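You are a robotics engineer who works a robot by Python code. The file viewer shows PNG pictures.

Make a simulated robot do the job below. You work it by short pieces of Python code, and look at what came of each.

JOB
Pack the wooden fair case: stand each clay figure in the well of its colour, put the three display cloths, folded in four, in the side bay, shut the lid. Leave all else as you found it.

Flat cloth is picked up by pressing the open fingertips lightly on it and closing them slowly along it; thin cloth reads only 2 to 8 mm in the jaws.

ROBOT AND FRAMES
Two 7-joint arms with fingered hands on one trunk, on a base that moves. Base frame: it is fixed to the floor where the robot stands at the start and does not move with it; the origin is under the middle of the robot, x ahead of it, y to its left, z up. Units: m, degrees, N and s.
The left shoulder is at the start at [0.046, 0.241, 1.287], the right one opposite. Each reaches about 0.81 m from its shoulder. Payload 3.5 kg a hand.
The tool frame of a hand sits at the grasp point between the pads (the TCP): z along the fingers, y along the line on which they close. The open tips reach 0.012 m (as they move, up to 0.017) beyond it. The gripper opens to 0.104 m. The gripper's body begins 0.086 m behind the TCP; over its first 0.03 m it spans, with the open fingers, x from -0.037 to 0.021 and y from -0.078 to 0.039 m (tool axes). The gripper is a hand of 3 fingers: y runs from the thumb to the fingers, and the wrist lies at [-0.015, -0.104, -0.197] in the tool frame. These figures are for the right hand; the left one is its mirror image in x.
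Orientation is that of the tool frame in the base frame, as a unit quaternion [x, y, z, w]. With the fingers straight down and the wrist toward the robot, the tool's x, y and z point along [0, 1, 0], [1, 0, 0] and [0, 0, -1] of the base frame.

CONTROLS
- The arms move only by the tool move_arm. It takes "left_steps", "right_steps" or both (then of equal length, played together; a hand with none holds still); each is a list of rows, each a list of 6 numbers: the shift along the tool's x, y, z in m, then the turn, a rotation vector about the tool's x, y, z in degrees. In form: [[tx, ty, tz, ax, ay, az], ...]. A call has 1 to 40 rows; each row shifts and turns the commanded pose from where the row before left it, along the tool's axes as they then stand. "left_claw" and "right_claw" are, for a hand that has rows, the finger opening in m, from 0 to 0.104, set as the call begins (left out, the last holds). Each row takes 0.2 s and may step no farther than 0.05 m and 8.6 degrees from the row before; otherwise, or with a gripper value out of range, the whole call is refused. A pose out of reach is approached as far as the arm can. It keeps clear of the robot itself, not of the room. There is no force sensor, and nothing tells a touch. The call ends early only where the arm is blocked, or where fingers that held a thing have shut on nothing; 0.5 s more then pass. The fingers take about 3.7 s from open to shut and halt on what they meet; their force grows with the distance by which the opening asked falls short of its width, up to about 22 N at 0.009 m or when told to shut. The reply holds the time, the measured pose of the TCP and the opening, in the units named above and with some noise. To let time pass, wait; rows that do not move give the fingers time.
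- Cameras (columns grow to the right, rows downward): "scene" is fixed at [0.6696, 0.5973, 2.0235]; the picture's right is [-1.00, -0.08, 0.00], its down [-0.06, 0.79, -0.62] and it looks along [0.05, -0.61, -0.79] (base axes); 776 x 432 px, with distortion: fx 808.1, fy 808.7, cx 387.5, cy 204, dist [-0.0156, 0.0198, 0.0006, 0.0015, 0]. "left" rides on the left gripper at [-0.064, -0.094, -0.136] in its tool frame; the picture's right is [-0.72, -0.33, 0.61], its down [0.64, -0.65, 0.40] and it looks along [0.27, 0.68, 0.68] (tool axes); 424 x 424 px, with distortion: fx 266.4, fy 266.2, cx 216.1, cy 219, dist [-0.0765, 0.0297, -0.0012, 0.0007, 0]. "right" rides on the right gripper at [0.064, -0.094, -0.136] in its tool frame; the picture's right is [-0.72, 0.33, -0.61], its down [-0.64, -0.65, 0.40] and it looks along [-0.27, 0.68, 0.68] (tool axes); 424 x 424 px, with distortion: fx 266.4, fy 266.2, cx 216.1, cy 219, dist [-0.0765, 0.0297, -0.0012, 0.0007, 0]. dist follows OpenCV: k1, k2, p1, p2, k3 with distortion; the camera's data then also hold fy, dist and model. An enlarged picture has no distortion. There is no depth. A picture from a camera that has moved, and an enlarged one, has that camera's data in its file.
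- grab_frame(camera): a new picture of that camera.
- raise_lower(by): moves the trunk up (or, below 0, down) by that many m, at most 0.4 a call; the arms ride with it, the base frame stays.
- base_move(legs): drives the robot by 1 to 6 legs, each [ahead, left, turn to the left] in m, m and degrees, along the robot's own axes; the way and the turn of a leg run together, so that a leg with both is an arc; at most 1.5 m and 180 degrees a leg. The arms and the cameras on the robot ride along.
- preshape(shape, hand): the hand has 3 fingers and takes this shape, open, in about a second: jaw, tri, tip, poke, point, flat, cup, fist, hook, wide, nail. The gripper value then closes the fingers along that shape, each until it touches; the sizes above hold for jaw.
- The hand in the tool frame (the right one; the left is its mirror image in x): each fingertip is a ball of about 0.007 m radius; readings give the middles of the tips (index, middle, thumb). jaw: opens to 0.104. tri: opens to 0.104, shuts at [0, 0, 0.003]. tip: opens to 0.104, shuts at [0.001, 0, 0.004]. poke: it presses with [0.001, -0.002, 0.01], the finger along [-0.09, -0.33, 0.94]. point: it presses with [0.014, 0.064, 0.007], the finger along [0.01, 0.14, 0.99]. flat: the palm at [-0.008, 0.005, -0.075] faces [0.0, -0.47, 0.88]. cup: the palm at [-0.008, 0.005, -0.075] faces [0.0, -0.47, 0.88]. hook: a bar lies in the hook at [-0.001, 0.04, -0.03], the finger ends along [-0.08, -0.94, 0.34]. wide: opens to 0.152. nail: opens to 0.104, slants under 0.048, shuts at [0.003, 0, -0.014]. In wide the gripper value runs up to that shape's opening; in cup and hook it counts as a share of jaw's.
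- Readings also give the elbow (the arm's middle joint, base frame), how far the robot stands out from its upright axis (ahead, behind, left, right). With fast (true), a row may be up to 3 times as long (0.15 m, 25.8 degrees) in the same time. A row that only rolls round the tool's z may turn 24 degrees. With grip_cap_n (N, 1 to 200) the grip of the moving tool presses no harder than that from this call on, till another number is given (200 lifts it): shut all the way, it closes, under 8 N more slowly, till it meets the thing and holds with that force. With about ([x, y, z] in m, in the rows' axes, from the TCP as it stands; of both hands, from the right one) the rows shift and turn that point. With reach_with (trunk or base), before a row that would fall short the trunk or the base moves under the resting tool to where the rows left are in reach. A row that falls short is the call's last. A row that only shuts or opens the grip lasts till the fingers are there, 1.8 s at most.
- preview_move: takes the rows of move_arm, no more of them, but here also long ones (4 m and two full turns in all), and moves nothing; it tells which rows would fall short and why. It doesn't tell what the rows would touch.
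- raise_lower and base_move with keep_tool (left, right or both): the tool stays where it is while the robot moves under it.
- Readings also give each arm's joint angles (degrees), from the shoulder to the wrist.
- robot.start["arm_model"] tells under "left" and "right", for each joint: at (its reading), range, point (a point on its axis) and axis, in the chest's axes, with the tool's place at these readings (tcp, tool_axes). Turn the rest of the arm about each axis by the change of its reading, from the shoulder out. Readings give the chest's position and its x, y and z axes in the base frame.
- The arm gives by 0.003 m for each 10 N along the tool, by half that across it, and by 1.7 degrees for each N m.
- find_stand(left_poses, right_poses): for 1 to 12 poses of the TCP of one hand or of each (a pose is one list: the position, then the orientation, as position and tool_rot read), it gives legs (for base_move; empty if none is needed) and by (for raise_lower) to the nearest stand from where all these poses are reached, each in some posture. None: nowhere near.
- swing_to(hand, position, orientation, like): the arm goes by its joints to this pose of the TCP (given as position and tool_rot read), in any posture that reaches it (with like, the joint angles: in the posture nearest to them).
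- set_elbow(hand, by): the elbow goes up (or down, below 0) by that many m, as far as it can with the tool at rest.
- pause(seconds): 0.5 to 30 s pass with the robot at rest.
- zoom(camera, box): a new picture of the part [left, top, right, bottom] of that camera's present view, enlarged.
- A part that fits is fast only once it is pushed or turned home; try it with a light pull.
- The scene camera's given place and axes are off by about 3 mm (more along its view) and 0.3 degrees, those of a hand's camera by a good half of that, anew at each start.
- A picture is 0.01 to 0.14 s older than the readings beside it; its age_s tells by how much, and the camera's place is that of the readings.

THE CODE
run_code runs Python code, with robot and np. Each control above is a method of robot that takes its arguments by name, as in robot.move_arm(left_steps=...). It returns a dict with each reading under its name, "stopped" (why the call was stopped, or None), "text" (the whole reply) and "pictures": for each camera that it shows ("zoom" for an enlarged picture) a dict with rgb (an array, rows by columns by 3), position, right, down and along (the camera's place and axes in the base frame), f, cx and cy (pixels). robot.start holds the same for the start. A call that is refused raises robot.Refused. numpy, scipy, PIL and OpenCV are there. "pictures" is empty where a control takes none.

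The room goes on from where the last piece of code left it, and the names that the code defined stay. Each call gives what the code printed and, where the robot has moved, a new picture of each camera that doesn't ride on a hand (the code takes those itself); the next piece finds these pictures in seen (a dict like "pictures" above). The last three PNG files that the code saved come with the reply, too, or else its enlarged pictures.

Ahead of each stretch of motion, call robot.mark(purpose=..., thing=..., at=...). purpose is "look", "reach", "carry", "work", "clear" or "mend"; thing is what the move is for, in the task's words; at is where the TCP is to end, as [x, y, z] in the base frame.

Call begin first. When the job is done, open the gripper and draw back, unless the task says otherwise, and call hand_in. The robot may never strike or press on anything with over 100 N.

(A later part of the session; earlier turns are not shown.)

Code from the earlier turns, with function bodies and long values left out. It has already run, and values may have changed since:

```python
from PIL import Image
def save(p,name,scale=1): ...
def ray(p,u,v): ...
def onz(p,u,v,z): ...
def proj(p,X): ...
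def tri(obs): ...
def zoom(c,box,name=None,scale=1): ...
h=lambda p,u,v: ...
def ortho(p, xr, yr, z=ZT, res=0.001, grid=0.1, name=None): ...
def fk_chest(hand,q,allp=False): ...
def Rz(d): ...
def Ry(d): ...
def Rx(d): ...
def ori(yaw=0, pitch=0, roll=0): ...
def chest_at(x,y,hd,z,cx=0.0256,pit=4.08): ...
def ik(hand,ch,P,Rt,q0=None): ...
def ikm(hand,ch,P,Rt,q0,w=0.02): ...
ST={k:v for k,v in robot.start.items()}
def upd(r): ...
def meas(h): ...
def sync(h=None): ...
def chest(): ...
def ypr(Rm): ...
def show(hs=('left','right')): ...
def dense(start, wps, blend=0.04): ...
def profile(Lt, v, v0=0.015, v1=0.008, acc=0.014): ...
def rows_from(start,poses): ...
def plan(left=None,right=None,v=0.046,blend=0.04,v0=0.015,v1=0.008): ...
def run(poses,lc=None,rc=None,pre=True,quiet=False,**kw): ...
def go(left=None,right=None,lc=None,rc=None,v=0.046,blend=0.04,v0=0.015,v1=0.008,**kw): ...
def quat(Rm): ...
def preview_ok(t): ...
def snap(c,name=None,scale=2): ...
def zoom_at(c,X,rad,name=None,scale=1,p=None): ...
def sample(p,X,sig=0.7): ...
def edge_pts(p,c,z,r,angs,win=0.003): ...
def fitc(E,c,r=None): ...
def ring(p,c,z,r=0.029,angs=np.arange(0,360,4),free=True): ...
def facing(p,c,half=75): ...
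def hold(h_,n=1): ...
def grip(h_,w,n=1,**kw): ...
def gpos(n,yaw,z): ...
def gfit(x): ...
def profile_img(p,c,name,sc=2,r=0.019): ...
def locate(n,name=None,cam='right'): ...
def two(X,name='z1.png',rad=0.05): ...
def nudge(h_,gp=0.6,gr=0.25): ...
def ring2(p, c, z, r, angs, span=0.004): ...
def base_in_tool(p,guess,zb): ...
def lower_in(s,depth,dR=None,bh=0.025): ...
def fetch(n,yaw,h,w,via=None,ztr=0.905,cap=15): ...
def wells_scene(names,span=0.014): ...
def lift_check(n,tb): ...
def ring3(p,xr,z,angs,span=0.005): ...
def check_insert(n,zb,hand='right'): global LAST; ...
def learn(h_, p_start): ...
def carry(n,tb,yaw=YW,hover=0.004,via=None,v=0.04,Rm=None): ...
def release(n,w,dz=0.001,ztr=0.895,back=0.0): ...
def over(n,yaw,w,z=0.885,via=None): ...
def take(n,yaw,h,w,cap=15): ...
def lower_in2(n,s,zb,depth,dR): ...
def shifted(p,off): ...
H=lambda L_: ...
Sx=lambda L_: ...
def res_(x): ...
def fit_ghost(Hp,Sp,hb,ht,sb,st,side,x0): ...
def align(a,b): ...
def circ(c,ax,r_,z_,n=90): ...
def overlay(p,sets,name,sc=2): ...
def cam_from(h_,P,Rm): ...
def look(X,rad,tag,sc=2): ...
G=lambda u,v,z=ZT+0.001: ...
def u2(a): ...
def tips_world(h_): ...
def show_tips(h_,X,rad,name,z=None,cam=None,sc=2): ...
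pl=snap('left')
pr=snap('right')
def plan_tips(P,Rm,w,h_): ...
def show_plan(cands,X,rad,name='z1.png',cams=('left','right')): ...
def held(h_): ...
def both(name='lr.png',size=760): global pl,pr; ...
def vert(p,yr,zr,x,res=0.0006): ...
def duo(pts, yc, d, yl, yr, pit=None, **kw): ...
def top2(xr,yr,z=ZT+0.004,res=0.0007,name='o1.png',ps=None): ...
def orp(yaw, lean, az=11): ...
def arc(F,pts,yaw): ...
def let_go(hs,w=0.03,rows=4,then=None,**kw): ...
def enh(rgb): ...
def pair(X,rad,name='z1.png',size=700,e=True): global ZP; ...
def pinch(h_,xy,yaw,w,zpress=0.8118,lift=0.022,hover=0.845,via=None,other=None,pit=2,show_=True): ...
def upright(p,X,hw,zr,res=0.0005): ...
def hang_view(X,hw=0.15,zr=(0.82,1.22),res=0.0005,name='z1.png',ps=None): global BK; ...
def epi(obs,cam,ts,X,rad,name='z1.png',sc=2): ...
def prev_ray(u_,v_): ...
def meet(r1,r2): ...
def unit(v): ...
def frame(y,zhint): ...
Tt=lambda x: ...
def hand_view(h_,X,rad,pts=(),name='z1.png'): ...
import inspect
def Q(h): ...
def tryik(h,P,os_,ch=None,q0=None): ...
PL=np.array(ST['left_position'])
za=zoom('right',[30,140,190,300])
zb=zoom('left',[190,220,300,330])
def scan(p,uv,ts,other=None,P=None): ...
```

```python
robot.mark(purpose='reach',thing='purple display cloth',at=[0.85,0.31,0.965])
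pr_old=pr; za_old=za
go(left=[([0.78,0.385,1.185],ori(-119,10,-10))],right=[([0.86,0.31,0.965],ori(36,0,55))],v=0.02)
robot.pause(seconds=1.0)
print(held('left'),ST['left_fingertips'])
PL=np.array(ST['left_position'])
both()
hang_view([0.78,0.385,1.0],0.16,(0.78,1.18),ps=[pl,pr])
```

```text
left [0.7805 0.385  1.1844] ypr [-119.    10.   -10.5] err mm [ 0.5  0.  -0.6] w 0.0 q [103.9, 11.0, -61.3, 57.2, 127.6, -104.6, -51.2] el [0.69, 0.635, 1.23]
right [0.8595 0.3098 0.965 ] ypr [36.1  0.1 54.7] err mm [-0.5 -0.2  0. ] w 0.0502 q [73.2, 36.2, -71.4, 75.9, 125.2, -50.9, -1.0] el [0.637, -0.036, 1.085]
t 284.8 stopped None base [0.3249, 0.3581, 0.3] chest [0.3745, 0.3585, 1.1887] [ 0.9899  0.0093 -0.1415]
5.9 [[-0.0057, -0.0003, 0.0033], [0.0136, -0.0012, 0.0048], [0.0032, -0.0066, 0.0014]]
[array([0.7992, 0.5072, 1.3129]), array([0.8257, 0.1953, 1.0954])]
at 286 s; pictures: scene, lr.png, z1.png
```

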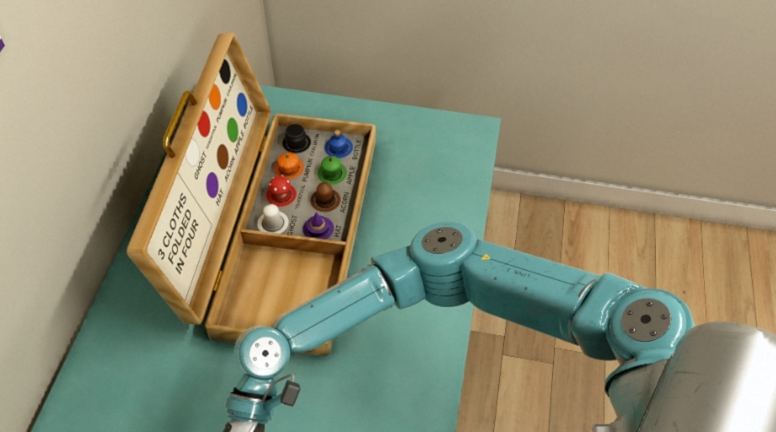

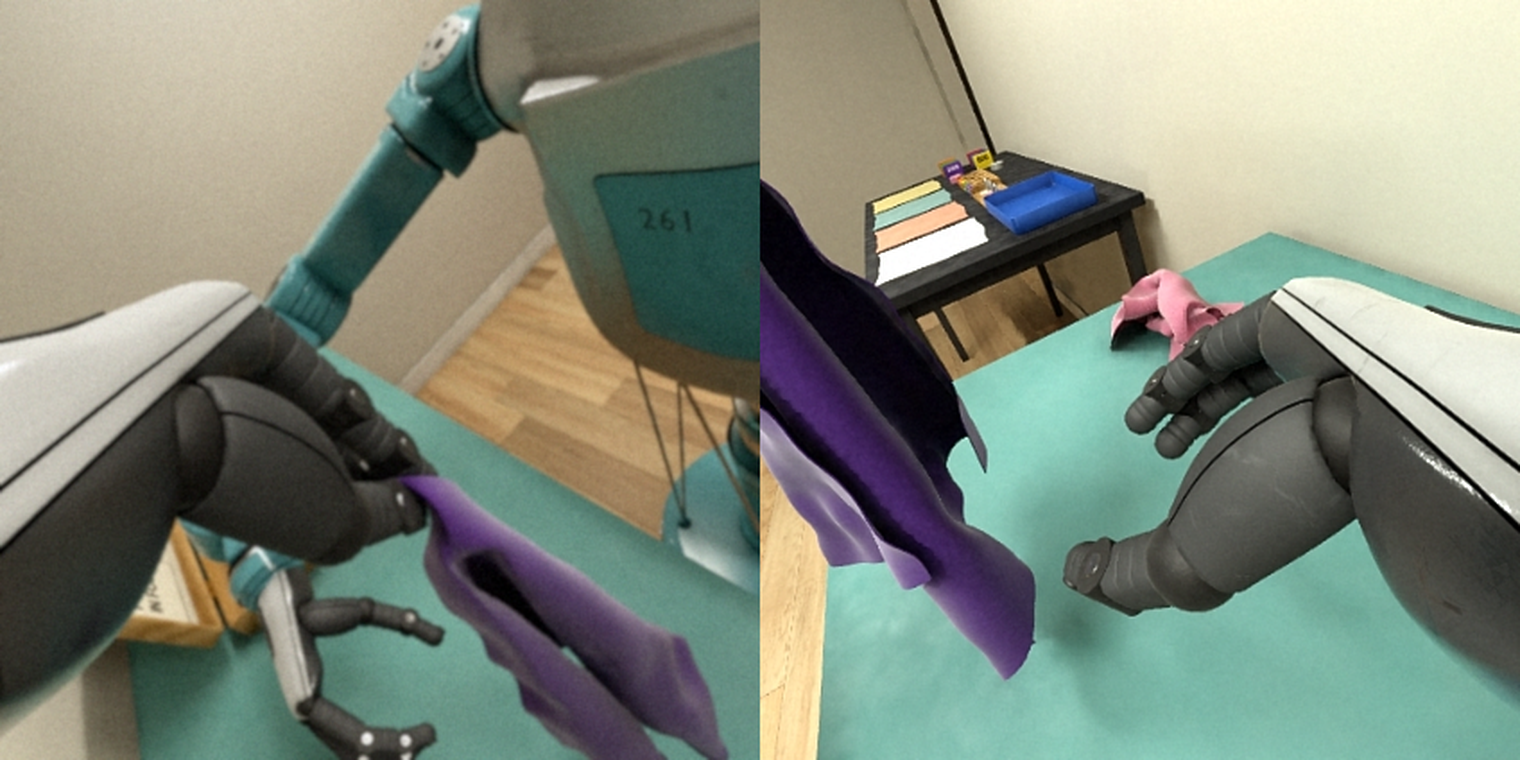

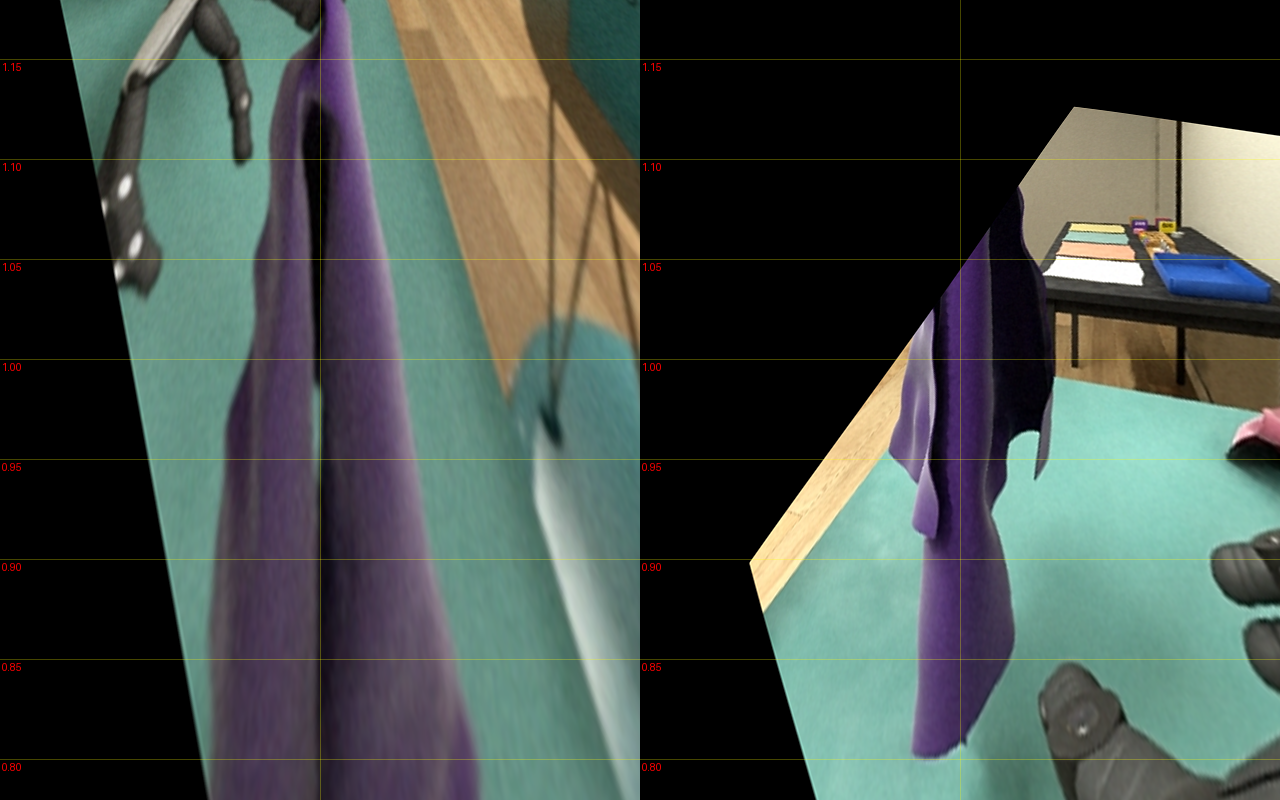

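```python
za=zoom('right',[0,170,210,380]); Image.fromarray(enh(za['rgb'])).resize((1000,1000),Image.LANCZOS).save('z1.png')
zb=zoom('left',[250,254,420,424]); Image.fromarray(enh(zb['rgb'])).resize((848,848),Image.LANCZOS).save('z2.png')
k=424/760
for uv in [(170*k,583*k),(226*k,472*k),(273*k,642*k),(70*k,566*k)]:
    print(uv); scan(pr,uv,np.arange(0.22,0.42,0.02),pl)
```

```text
(94.84210526315789, 325.25263157894733)
   0.22 [0.7767 0.3467 0.9435] 0.244 [[301. 349.]]
   0.24 [0.7723 0.3604 0.9296] 0.256 [[315. 355.]]
   0.26 [0.7678 0.3742 0.9158] 0.269 [[328. 362.]]
   0.28 [0.7634 0.388  0.902 ] 0.283 [[342. 368.]]
   0.3 [0.7589 0.4017 0.8882] 0.297 [[356. 375.]]
   0.32 [0.7545 0.4155 0.8744] 0.313 [[369. 381.]]
   0.34 [0.75   0.4293 0.8606] 0.328 [[383. 388.]]
   0.36 [0.7456 0.443  0.8468] 0.344 [[397. 394.]]
   0.38 [0.7411 0.4568 0.833 ] 0.361 [[411. 401.]]
   0.4 [0.7367 0.4705 0.8191] 0.378 [[426. 408.]]
(126.08421052631579, 263.32631578947365)
   0.22 [0.8177 0.3683 0.9598] 0.228 [[293. 384.]]
   0.24 [0.817  0.3841 0.9474] 0.24 [[307. 395.]]
   0.26 [0.8163 0.3998 0.9351] 0.252 [[322. 406.]]
   0.28 [0.8155 0.4155 0.9228] 0.266 [[337. 418.]]
   0.3 [0.8148 0.4313 0.9104] 0.28 [[353. 430.]]
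   0.32 [0.8141 0.447  0.8981] 0.295 [[369. 442.]]
   0.34 [0.8134 0.4627 0.8858] 0.31 [[386. 455.]]
   0.36 [0.8126 0.4784 0.8735] 0.326 [[404. 470.]]
   0.38 [0.8119 0.4942 0.8611] 0.343 [[423. 486.]]
   0.4 [0.8112 0.5099 0.8488] 0.359 [[445. 503.]]
(152.30526315789473, 358.1684210526316)
   0.22 [0.7977 0.3158 0.9134] 0.28 [[283. 355.]]
   0.24 [0.7952 0.3267 0.8969] 0.294 [[293. 361.]]
   0.26 [0.7926 0.3377 0.8804] 0.308 [[304. 367.]]
   0.28 [0.7901 0.3486 0.8638] 0.323 [[314. 373.]]
   0.3 [0.7876 0.3596 0.8473] 0.338 [[324. 379.]]
   0.32 [0.785  0.3705 0.8307] 0.354 [[335. 385.]]
   0.34 [0.7825 0.3815 0.8142] 0.37 [[345. 391.]]
   0.36 [0.7799 0.3924 0.7977] 0.387 [[354. 397.]]
   0.38 [0.7774 0.4034 0.7811] 0.404 [[364. 403.]]
   0.4 [0.7749 0.4143 0.7646] 0.421 [[374. 408.]]
(39.05263157894736, 315.76842105263154)
   0.22 [0.7523 0.3589 0.968 ] 0.22 [[313. 332.]]
   0.24 [0.7456 0.3738 0.9564] 0.231 [[329. 337.]]
   0.26 [0.7389 0.3887 0.9448] 0.243 [[345. 342.]]
   0.28 [0.7322 0.4035 0.9332] 0.256 [[361. 348.]]
   0.3 [0.7256 0.4184 0.9216] 0.271 [[377. 353.]]
   0.32 [0.7189 0.4333 0.91  ] 0.285 [[393. 358.]]
   0.34 [0.7122 0.4482 0.8985] 0.301 [[410. 364.]]
   0.36 [0.7055 0.463  0.8869] 0.317 [[427. 370.]]
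   0.38 [0.6989 0.4779 0.8753] 0.333 [[445. 376.]]
   0.4 [0.6922 0.4928 0.8637] 0.35 [[463. 382.]]
at 286 s; pictures: z1.png, z2.png
```

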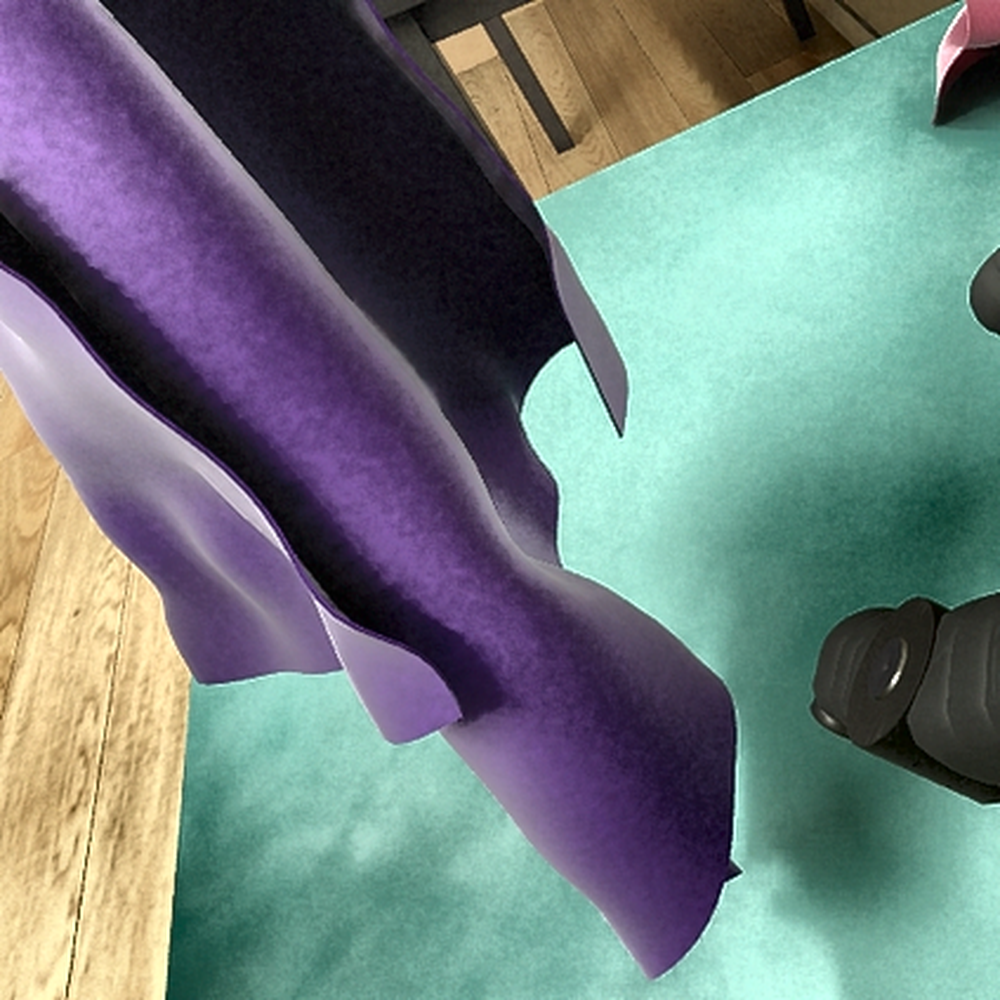

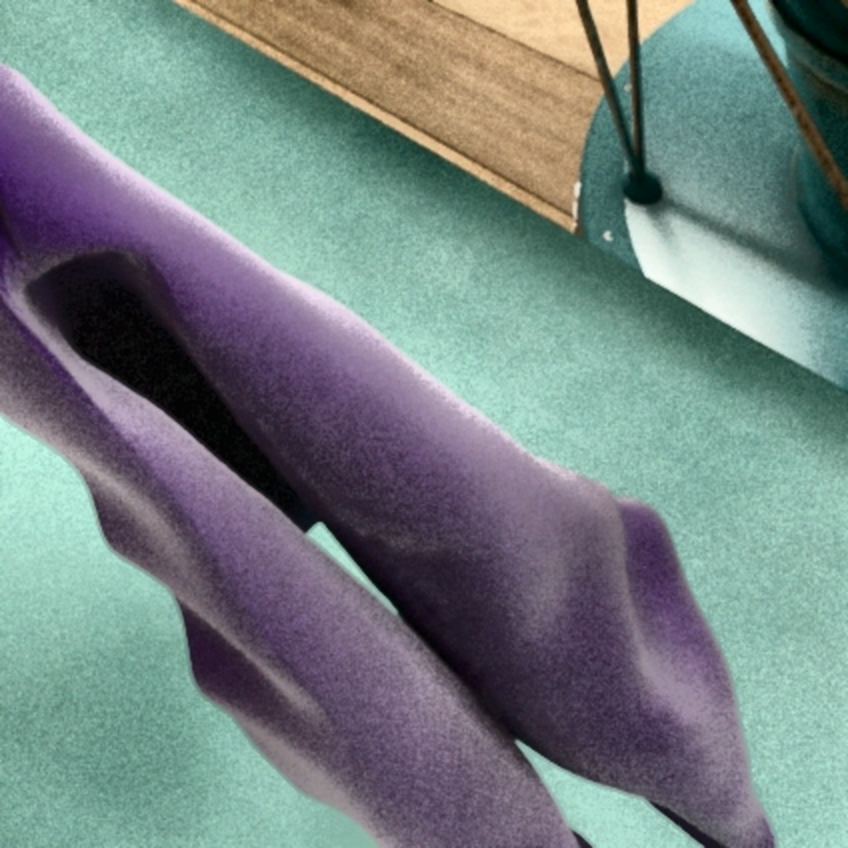

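```python
obs1=(za,622*424/1000,436*424/1000); obs1b=(za,627*424/1000,385*424/1000); obs1c=(za,548*424/1000,230*424/1000)
robot.mark(purpose='reach',thing='purple display cloth',at=[0.826,0.436,0.948])
go(right=[([0.852,0.385,0.975],ori(28,0,58))],rc=0.042,v=0.02)
PL=np.array(ST['left_position'])
both()
zb=zoom_at('right',[0.816,0.41,0.94],0.07); Image.fromarray(enh(zb['rgb'])).resize((848,848),Image.LANCZOS).save('z1.png')
o,d=ray(*obs1)
for t in np.arange(0.24,0.32,0.01): print(round(t,2),o+t*d,(proj(zb,o+t*d)*2).round(0))
```

```text
right [0.8516 0.3856 0.9749] ypr [28.3  0.3 58. ] err mm [-0.4  0.6 -0.1] w 0.0431 q [75.9, 33.0, -79.0, 85.7, 116.1, -32.2, 18.7] el [0.648, -0.02, 1.089]
t 287.7 stopped None base [0.3249, 0.3581, 0.3] chest [0.3745, 0.3587, 1.1887] [ 0.9899  0.0092 -0.1416]
0.24 [0.8175 0.3835 0.9466] [[514. 477.]]
0.25 [0.8172 0.3914 0.9404] [[499. 468.]]
0.26 [0.8169 0.3992 0.9342] [[485. 461.]]
0.27 [0.8165 0.407  0.928 ] [[472. 454.]]
0.28 [0.8162 0.4149 0.9218] [[461. 448.]]
0.29 [0.8158 0.4227 0.9156] [[450. 442.]]
0.3 [0.8155 0.4306 0.9094] [[440. 436.]]
0.31 [0.8152 0.4384 0.9032] [[431. 431.]]
0.32 [0.8148 0.4463 0.897 ] [[423. 427.]]
at 288 s; pictures: scene, lr.png, z1.png
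```

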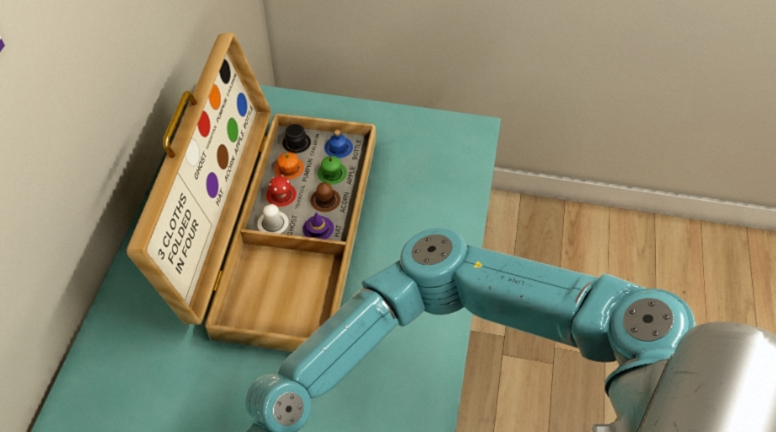

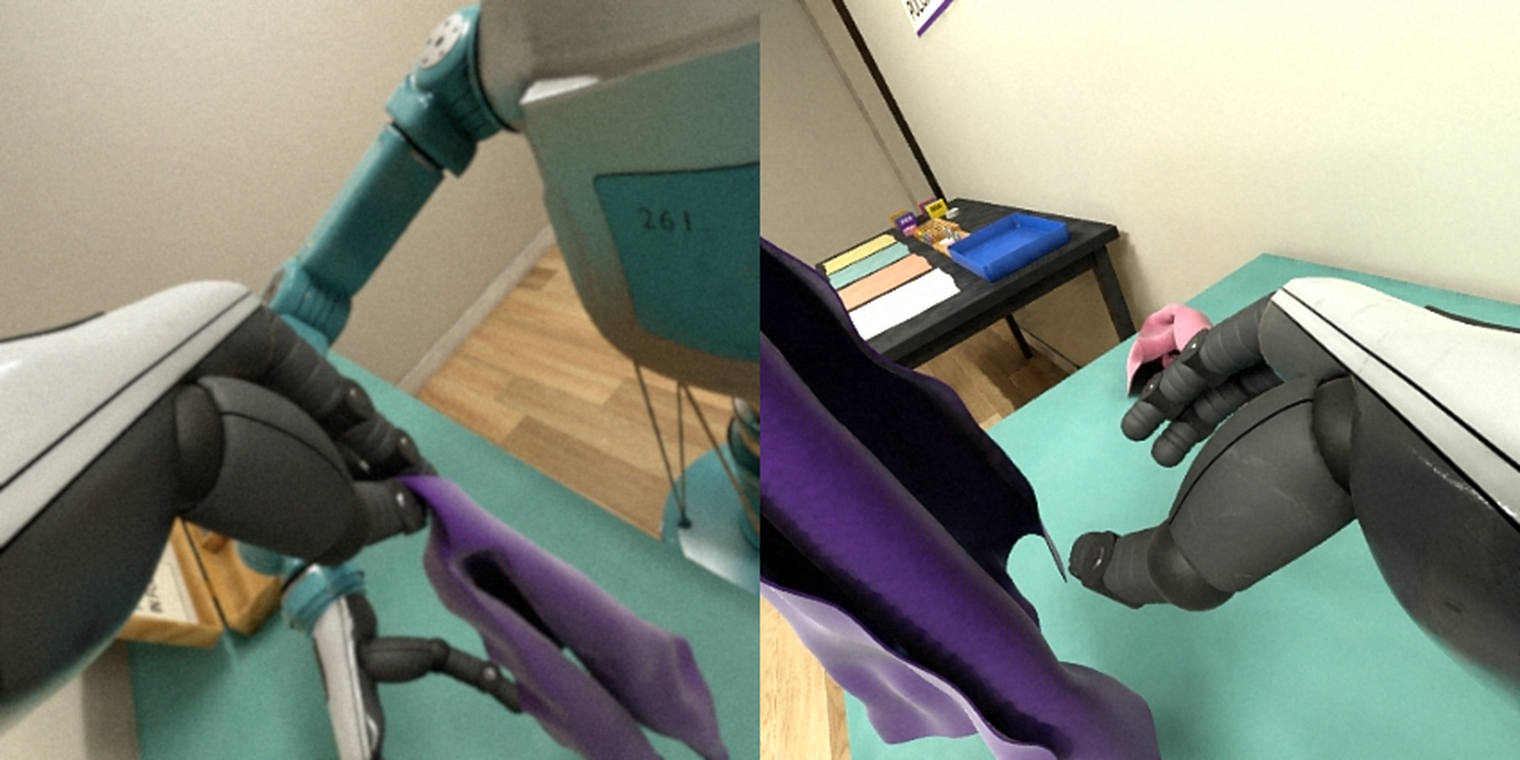

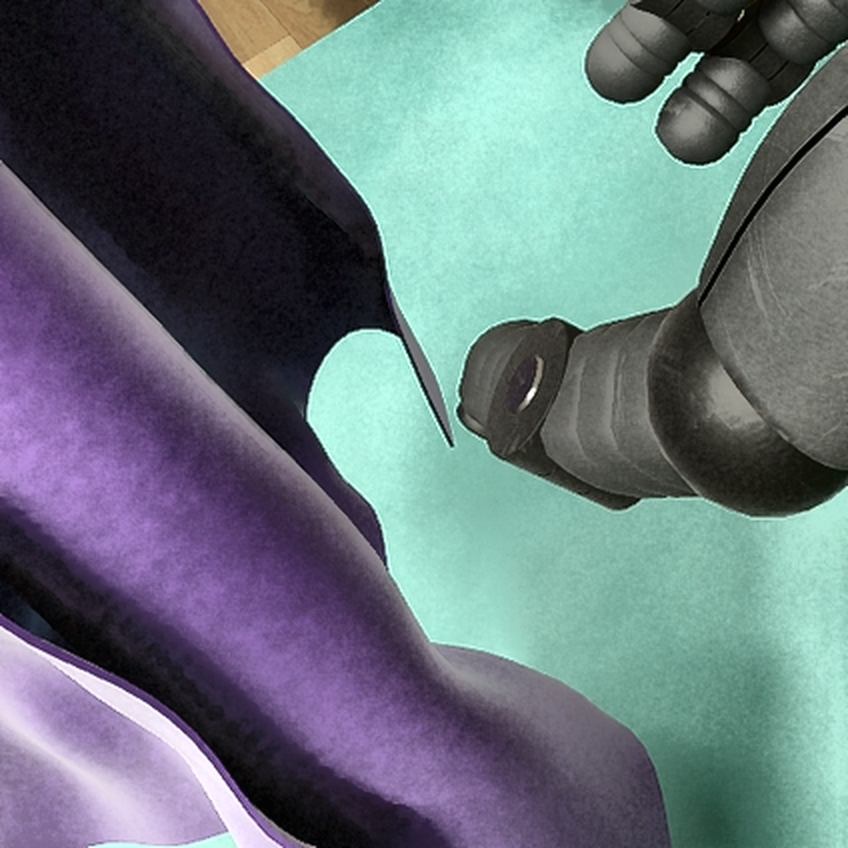

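```python
go(right=[([0.831,0.408,0.956],ori(26,0,58)),([0.825,0.443,0.936],ori(24,0,58))],v=0.015,v1=0.006,blend=0.015)
both()
zb=zoom_at('right',[0.82,0.43,0.94],0.06); Image.fromarray(enh(zb['rgb'])).resize((848,848),Image.LANCZOS).save('z1.png')
print(tips_world('right'))
```

```text
right [0.825  0.4432 0.9352] ypr [24.6  0.5 58. ] err mm [ 0.   0.2 -0.8] w 0.0432 q [80.2, 27.6, -94.8, 90.0, 101.4, -13.8, 39.2] el [0.664, 0.007, 1.096]
t 289.4 stopped None base [0.3249, 0.3581, 0.3] chest [0.375, 0.3587, 1.1877] [ 0.9897  0.0092 -0.1426]
[[0.8479 0.4611 0.9384]
 [0.8526 0.4515 0.9247]
 [0.7972 0.4331 0.933 ]]
at 290 s; pictures: scene, lr.png, z1.png
```

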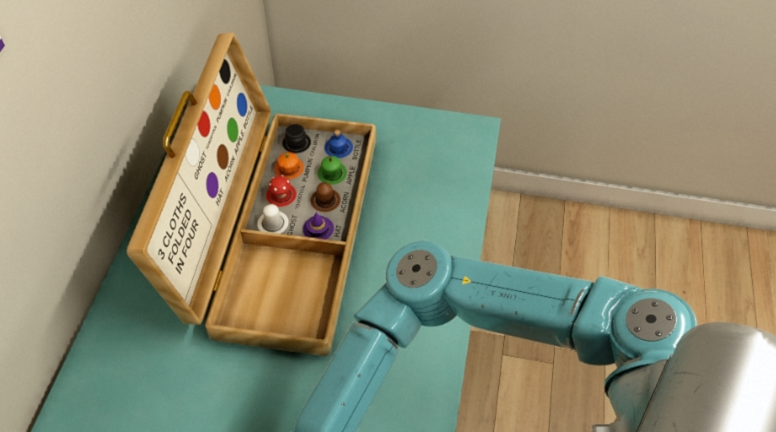

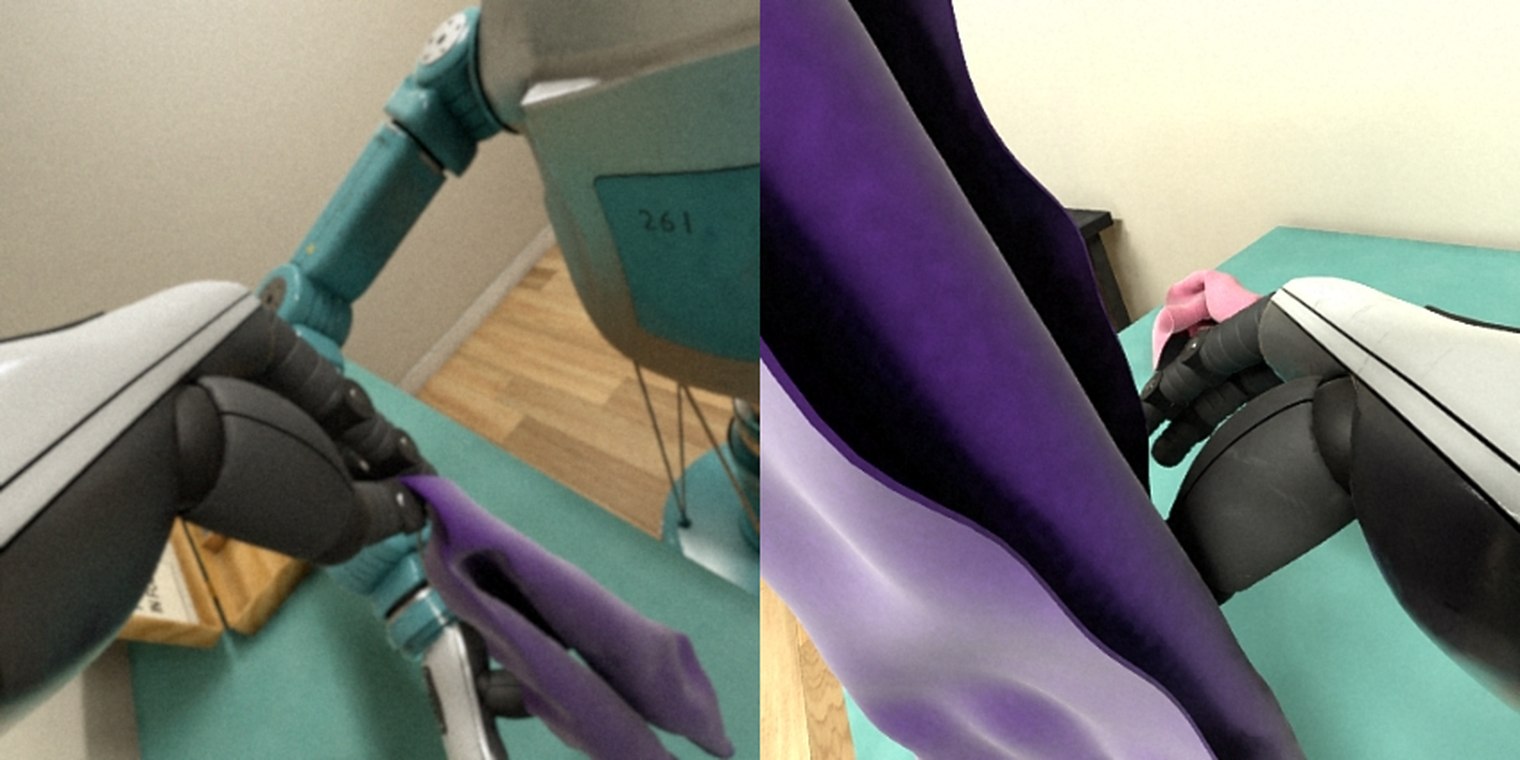

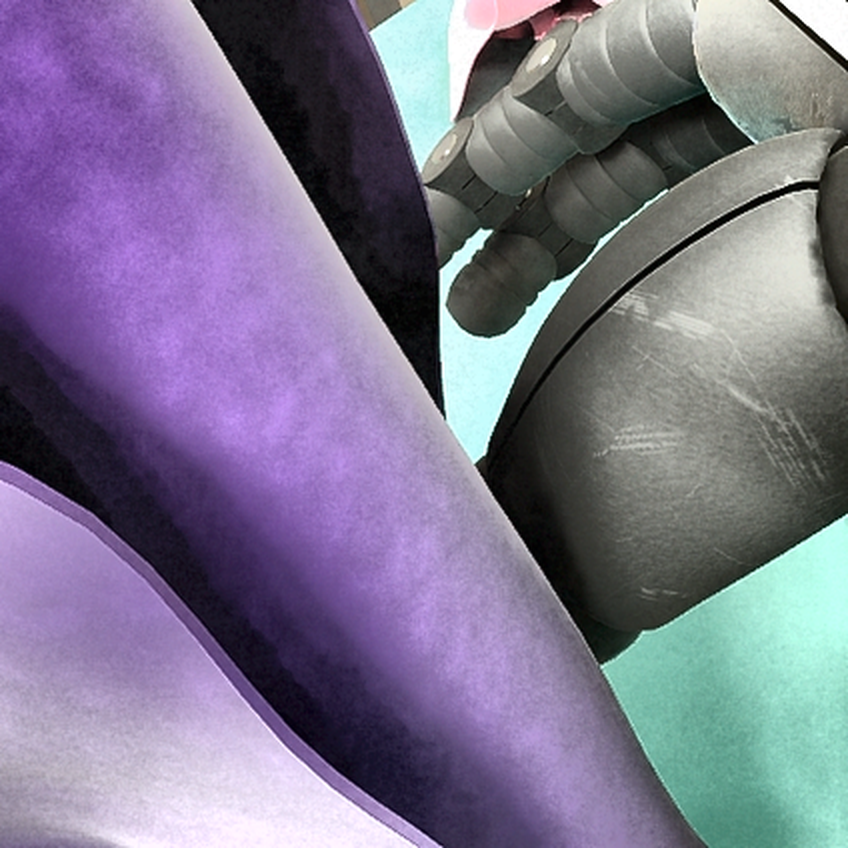

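```python
grip('right',0.0,grip_cap_n=22)
if ST['right_gripper_width']>0.008: grip('right',0.0)
print(held('left'),held('right'),ST['right_fingertips'])
both()
```

```text
right [0.825  0.443  0.9356] ypr [24.6  0.5 58. ] err mm [ 0.   0.  -0.4] w 0.0 q [80.2, 27.6, -94.7, 90.0, 101.5, -13.9, 39.2] el [0.664, 0.006, 1.096]
t 293.0 stopped None base [0.3249, 0.3581, 0.3] chest [0.3749, 0.3587, 1.1878] [ 0.9898  0.0093 -0.1424]
5.9 5.8 [[0.0061, 0.0004, 0.003], [-0.0126, 0.0006, 0.004], [-0.0033, -0.0053, 0.0026]]
at 293 s; pictures: scene, lr.png
```

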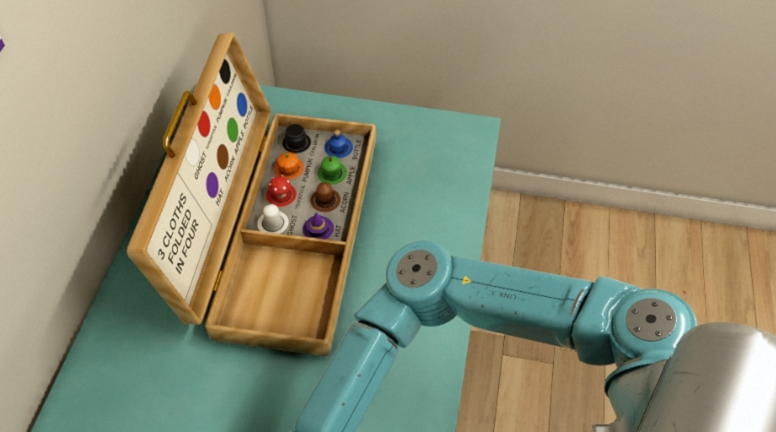

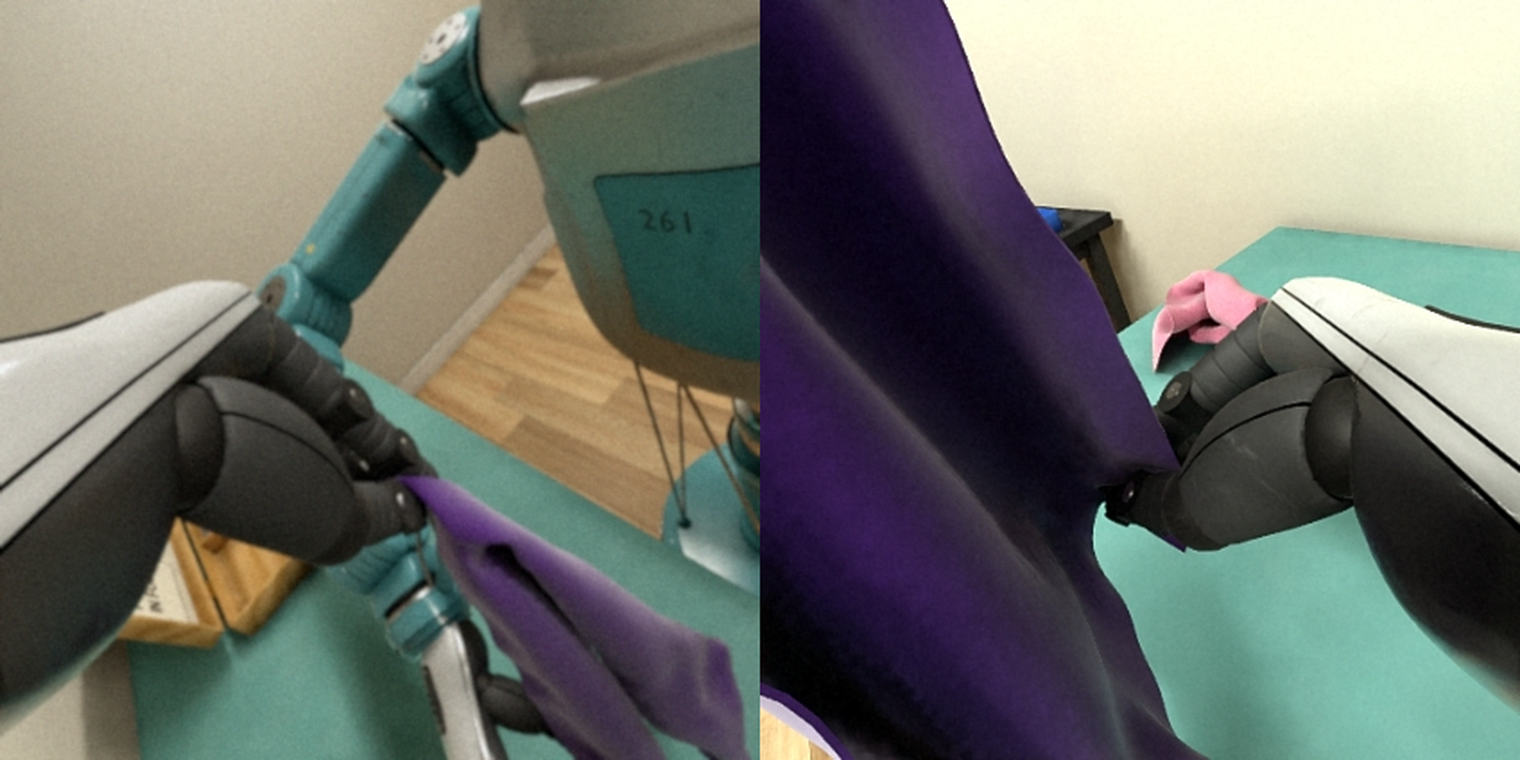

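```python
def line(C,z,phi,d): 
    e=u2(phi)[:2]; C=np.array(C,float)[:2]; return np.r_[C-e*d/2,z],np.r_[C+e*d/2,z]
print(u2(30))
phi=-62; n_=u2(phi+90)[:2]; C0=np.array([0.925,0.42])
for s,z in [(0,1.11),(0.14,0.95),(0.27,0.875),(0.08,0.83)]:
    a,b=line(C0-s*n_,z,phi,0.245)
    tryik('left',a,[(-115,15,10),(-125,15,10)]); tryik('right',b,[(32,3,15)])
```

```text
[0.866 0.5  ]
l [0.867 0.528 1.11 ] (-115, 15, 10) [104.  34. -81.  56. 140. -94. -90.] e 0.0 m 21 el [0.66 0.75 1.22]
l [0.867 0.528 1.11 ] (-125, 15, 10) [ 106.   26.  -85.   42.  142. -105. -101.] e 0.0 m 10 el [0.67 0.71 1.22]
r [0.983 0.312 1.11 ] (32, 3, 15) [110.  19. -91.  56. 107. -57.  10.] e 0.0 m 42 el [0.69 0.05 1.25]
l [0.744 0.462 0.95 ] (-115, 15, 10) [ 66.  45. -60. 102. 115. -72. -74.] e 0.0 m 42 el [0.59 0.8  1.08]
l [0.744 0.462 0.95 ] (-125, 15, 10) [ 68.  40. -60.  95. 117. -81. -82.] e 0.0 m 34 el [0.61 0.78 1.07]
r [0.859 0.246 0.95 ] (32, 3, 15) [  99.   48. -102.  104.   79.  -38.   36.] e 0.0 m 40 el [ 0.62 -0.08  1.18]
l [0.629 0.401 0.875] (-115, 15, 10) [ 56.  46. -72. 123.  95. -53. -61.] e 0.0 m 21 el [0.57 0.8  1.04]
l [0.629 0.401 0.875] (-125, 15, 10) [ 58.  42. -72. 117. 103. -61. -72.] e 0.0 m 27 el [0.58 0.78 1.04]
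r [0.744 0.185 0.875] (32, 3, 15) [ 79.  68. -96. 126.  56. -35.  43.] e 0.0 m 18 el [ 0.53 -0.15  1.14]
l [0.797 0.491 0.83 ] (-115, 15, 10) [ 59.  36. -62.  75. 113. -75. -98.] e 0.0 m 40 el [0.6  0.76 1.03]
l [0.797 0.491 0.83 ] (-125, 15, 10) [  64.   31.  -66.   66.  115.  -84. -107.] e 0.0 m 31 el [0.62 0.74 1.04]
r [0.912 0.274 0.83 ] (32, 3, 15) [  88.   32. -107.   78.   85.  -24.   24.] e 0.0 m 40 el [ 0.66 -0.01  1.13]
at 293 s; pictures: none, as the robot has not moved
```

```python
OL=ori(-115,15,10); OR=ori(32,3,15)
a,b=line(C0,1.11,phi,0.243)
robot.mark(purpose='work',thing='purple display cloth',at=list(b))
go(left=[(a,OL)],right=[([0.885,0.40,0.985],ori(28,1,42)),(b,OR)],v=0.025,blend=0.06)
robot.pause(seconds=0.6)
print(held('left'),held('right'))
both()
```

```text
left [0.8684 0.5269 1.1096] ypr [-115.3   15.1    9.9] err mm [ 0.4 -0.4 -0.4] w 0.0 q [93.0, 29.5, -55.3, 55.2, 121.0, -102.7, -83.1] el [0.666, 0.73, 1.175]
right [0.9813 0.3142 1.1094] ypr [31.9  3.  14.9] err mm [-0.7  1.5 -0.6] w 0.0 q [109.6, 19.1, -89.6, 56.9, 104.9, -57.7, 10.7] el [0.686, 0.049, 1.242]
t 296.5 stopped None base [0.3249, 0.3581, 0.3] chest [0.3752, 0.3587, 1.1868] [ 0.9896  0.0092 -0.1433]
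4.4 5.4
at 298 s; pictures: scene, lr.png
```

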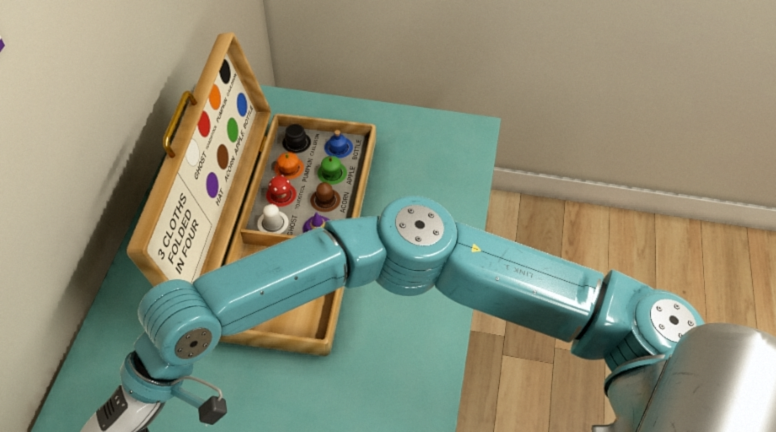

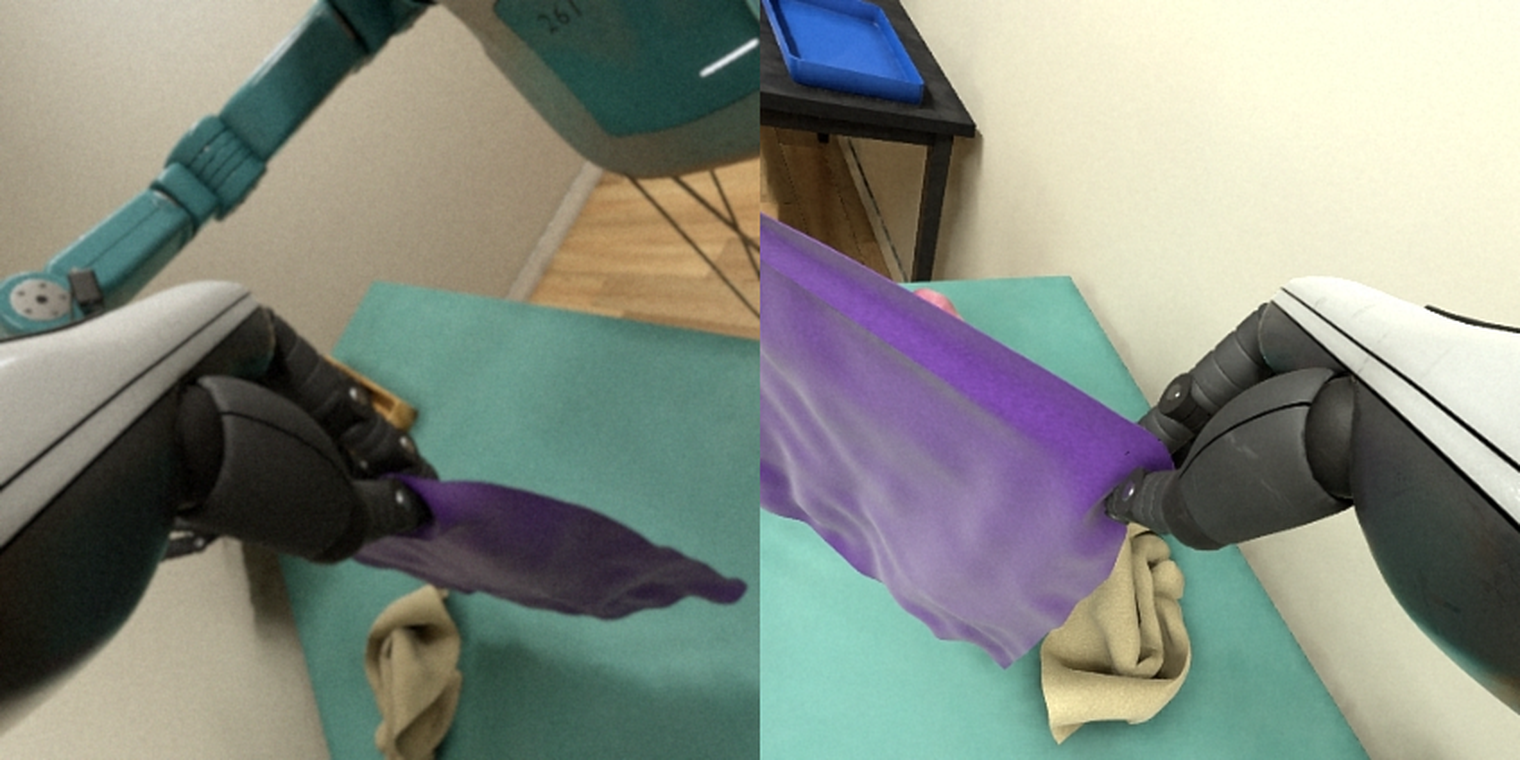

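```python
def pairpath(pts,C0,phi,d,OL,OR):
    n=u2(phi+90)[:2]; L_=[];R_=[]
    for p in pts:
        a,b=line(np.array(C0)-p[0]*n,p[1],phi,d); L_.append((a,p[2] if len(p)>2 else OL)); R_.append((b,p[3] if len(p)>3 else OR))
    return dict(left=L_,right=R_)
pp=pairpath([(0.02,1.06),(0.11,0.965),(0.195,0.90),(0.265,0.875)],C0,phi,0.241,OL,OR)
robot.mark(purpose='work',thing='purple display cloth',at=list(pp['right'][-1][0]))
go(**pp,v=0.028,blend=0.05)
print(held('left'),held('right'))
both()
top2((0.58,1.05),(0.1,0.65),0.802,0.0007,ps=[pl,pr])
```

```text
left [0.6351 0.4019 0.875 ] ypr [-115.2   14.8    9.8] err mm [ 0.7 -0.1  0. ] w 0.0 q [54.5, 45.2, -69.5, 121.7, 95.4, -55.2, -61.5] el [0.565, 0.796, 1.032]
right [0.747  0.1902 0.8748] ypr [31.9  3.1 14.8] err mm [-0.6  1.  -0.2] w 0.0 q [88.1, 66.6, -106.4, 125.7, 52.7, -31.8, 48.9] el [0.541, -0.146, 1.151]
t 301.0 stopped None base [0.3249, 0.3581, 0.3] chest [0.3751, 0.3587, 1.1874] [ 0.9897  0.0093 -0.1428]
4.4 5.4
at 301 s; pictures: scene, lr.png, o1.png
```

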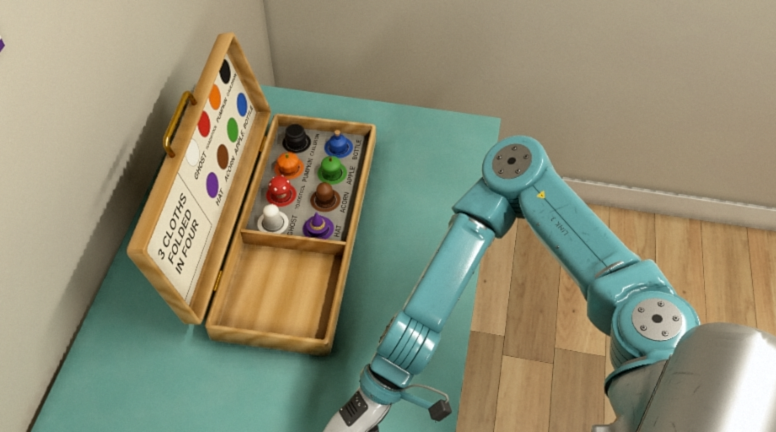

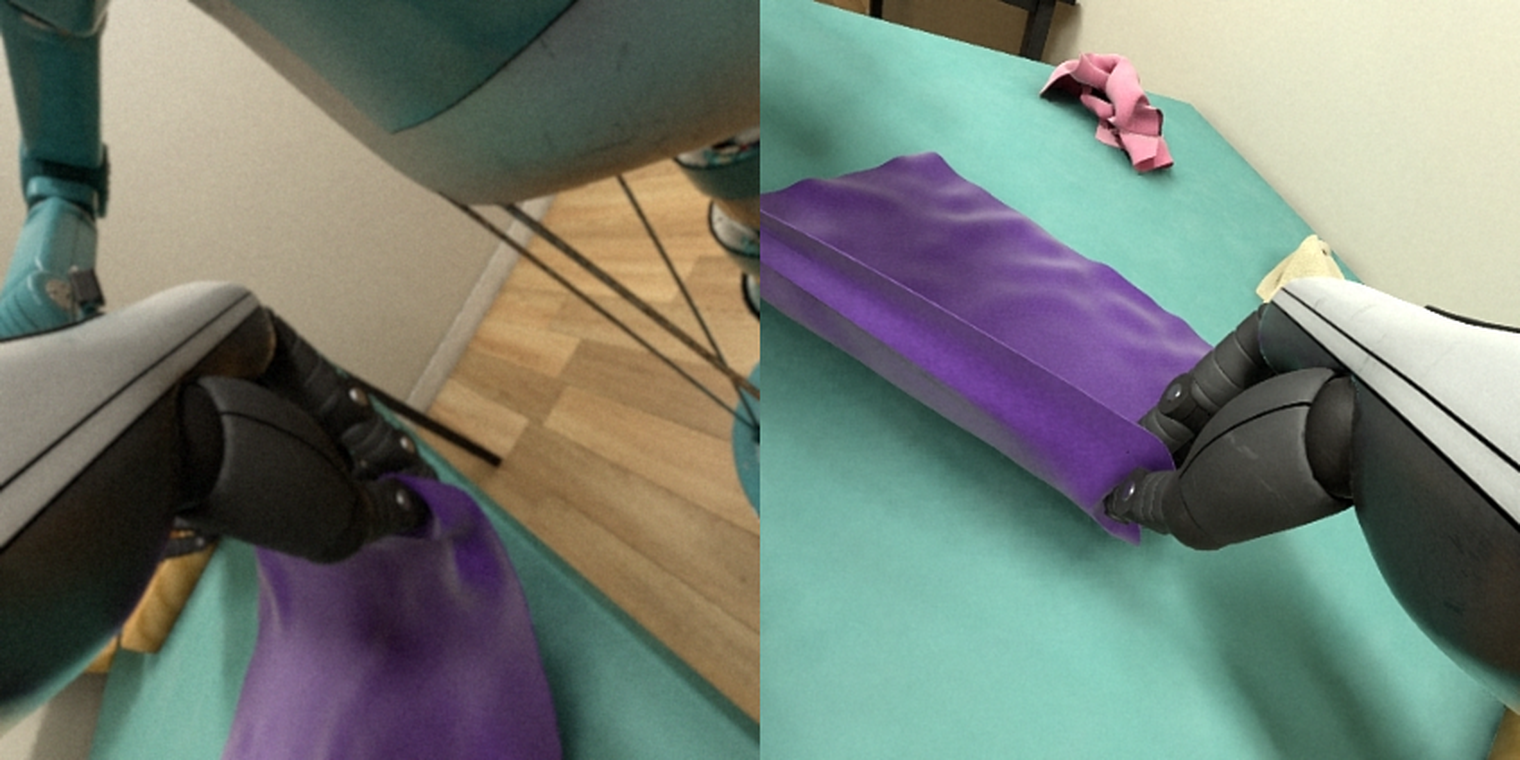

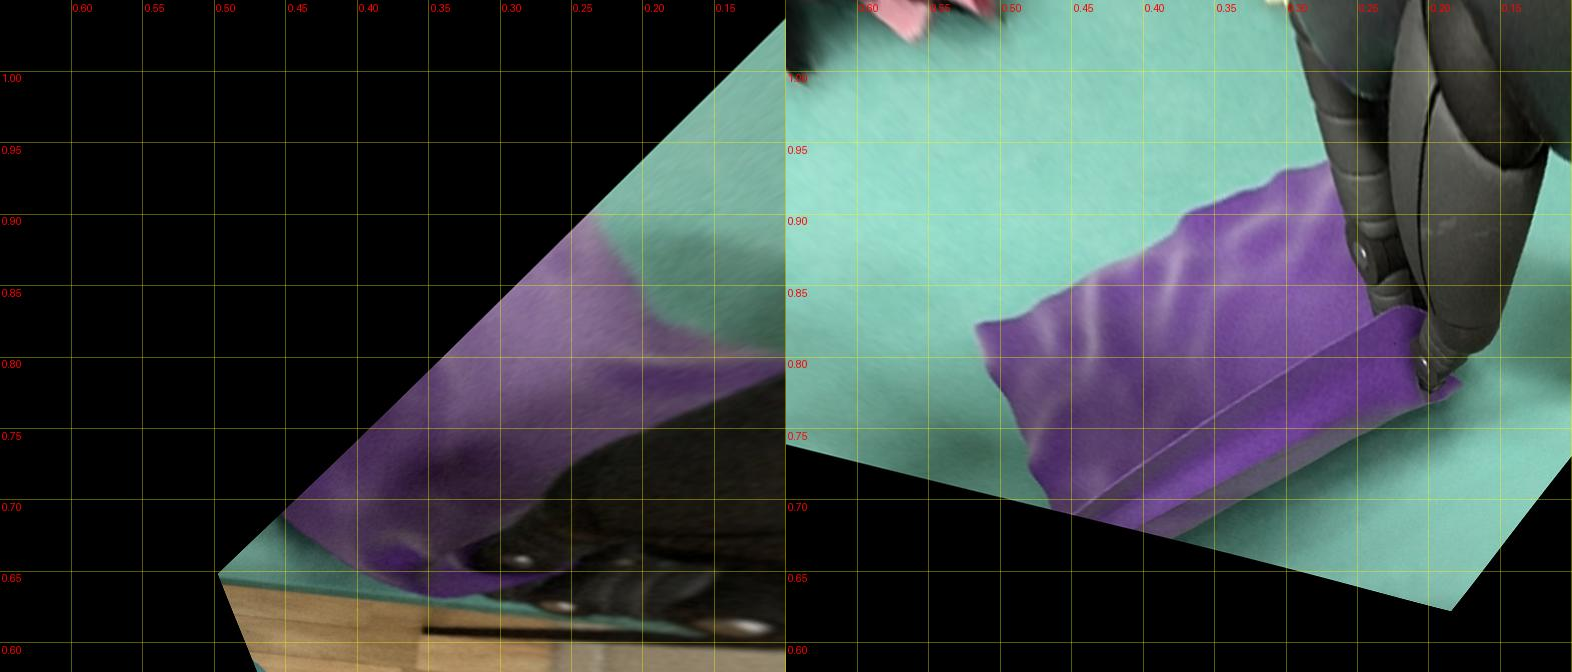

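```python
E0=np.array([0.8825,0.3875]); phi=-65.3
OL2=ori(-118,12,2); OR2=ori(27,-8,15)
pts=[(0.175,0.903),(0.12,0.908),(0.072,0.884,OL2,OR2),(0.042,0.85,OL2,OR2),(0.029,0.829,OL2,OR2)]
pp=pairpath(pts,E0,phi,0.243,OL,OR)
robot.mark(purpose='work',thing='purple display cloth',at=list(pp['right'][-1][0]))
go(**pp,v=0.022,blend=0.03,v0=0.01,v1=0.005)
print(held('left'),held('right'))
both()
top2((0.65,1.02),(0.18,0.6),0.806,0.0006,ps=[pl,pr])
```

```text
left [0.8057 0.4854 0.8303] ypr [-117.8   12.2    2.2] err mm [ 0.3 -0.4  1.3] w 0.0 q [65.7, 29.2, -66.4, 64.4, 111.7, -82.3, -95.0] el [0.63, 0.726, 1.047]
right [0.9065 0.2662 0.8293] ypr [26.9 -8.3 14.8] err mm [-0.4  1.2  0.3] w 0.0 q [87.7, 28.3, -103.7, 72.6, 91.0, -37.7, 20.7] el [0.671, 0.002, 1.128]
t 304.0 stopped None base [0.3249, 0.3581, 0.3] chest [0.3747, 0.3587, 1.188] [ 0.9898  0.0092 -0.1421]
4.6 5.4
at 304 s; pictures: scene, lr.png, o1.png
```

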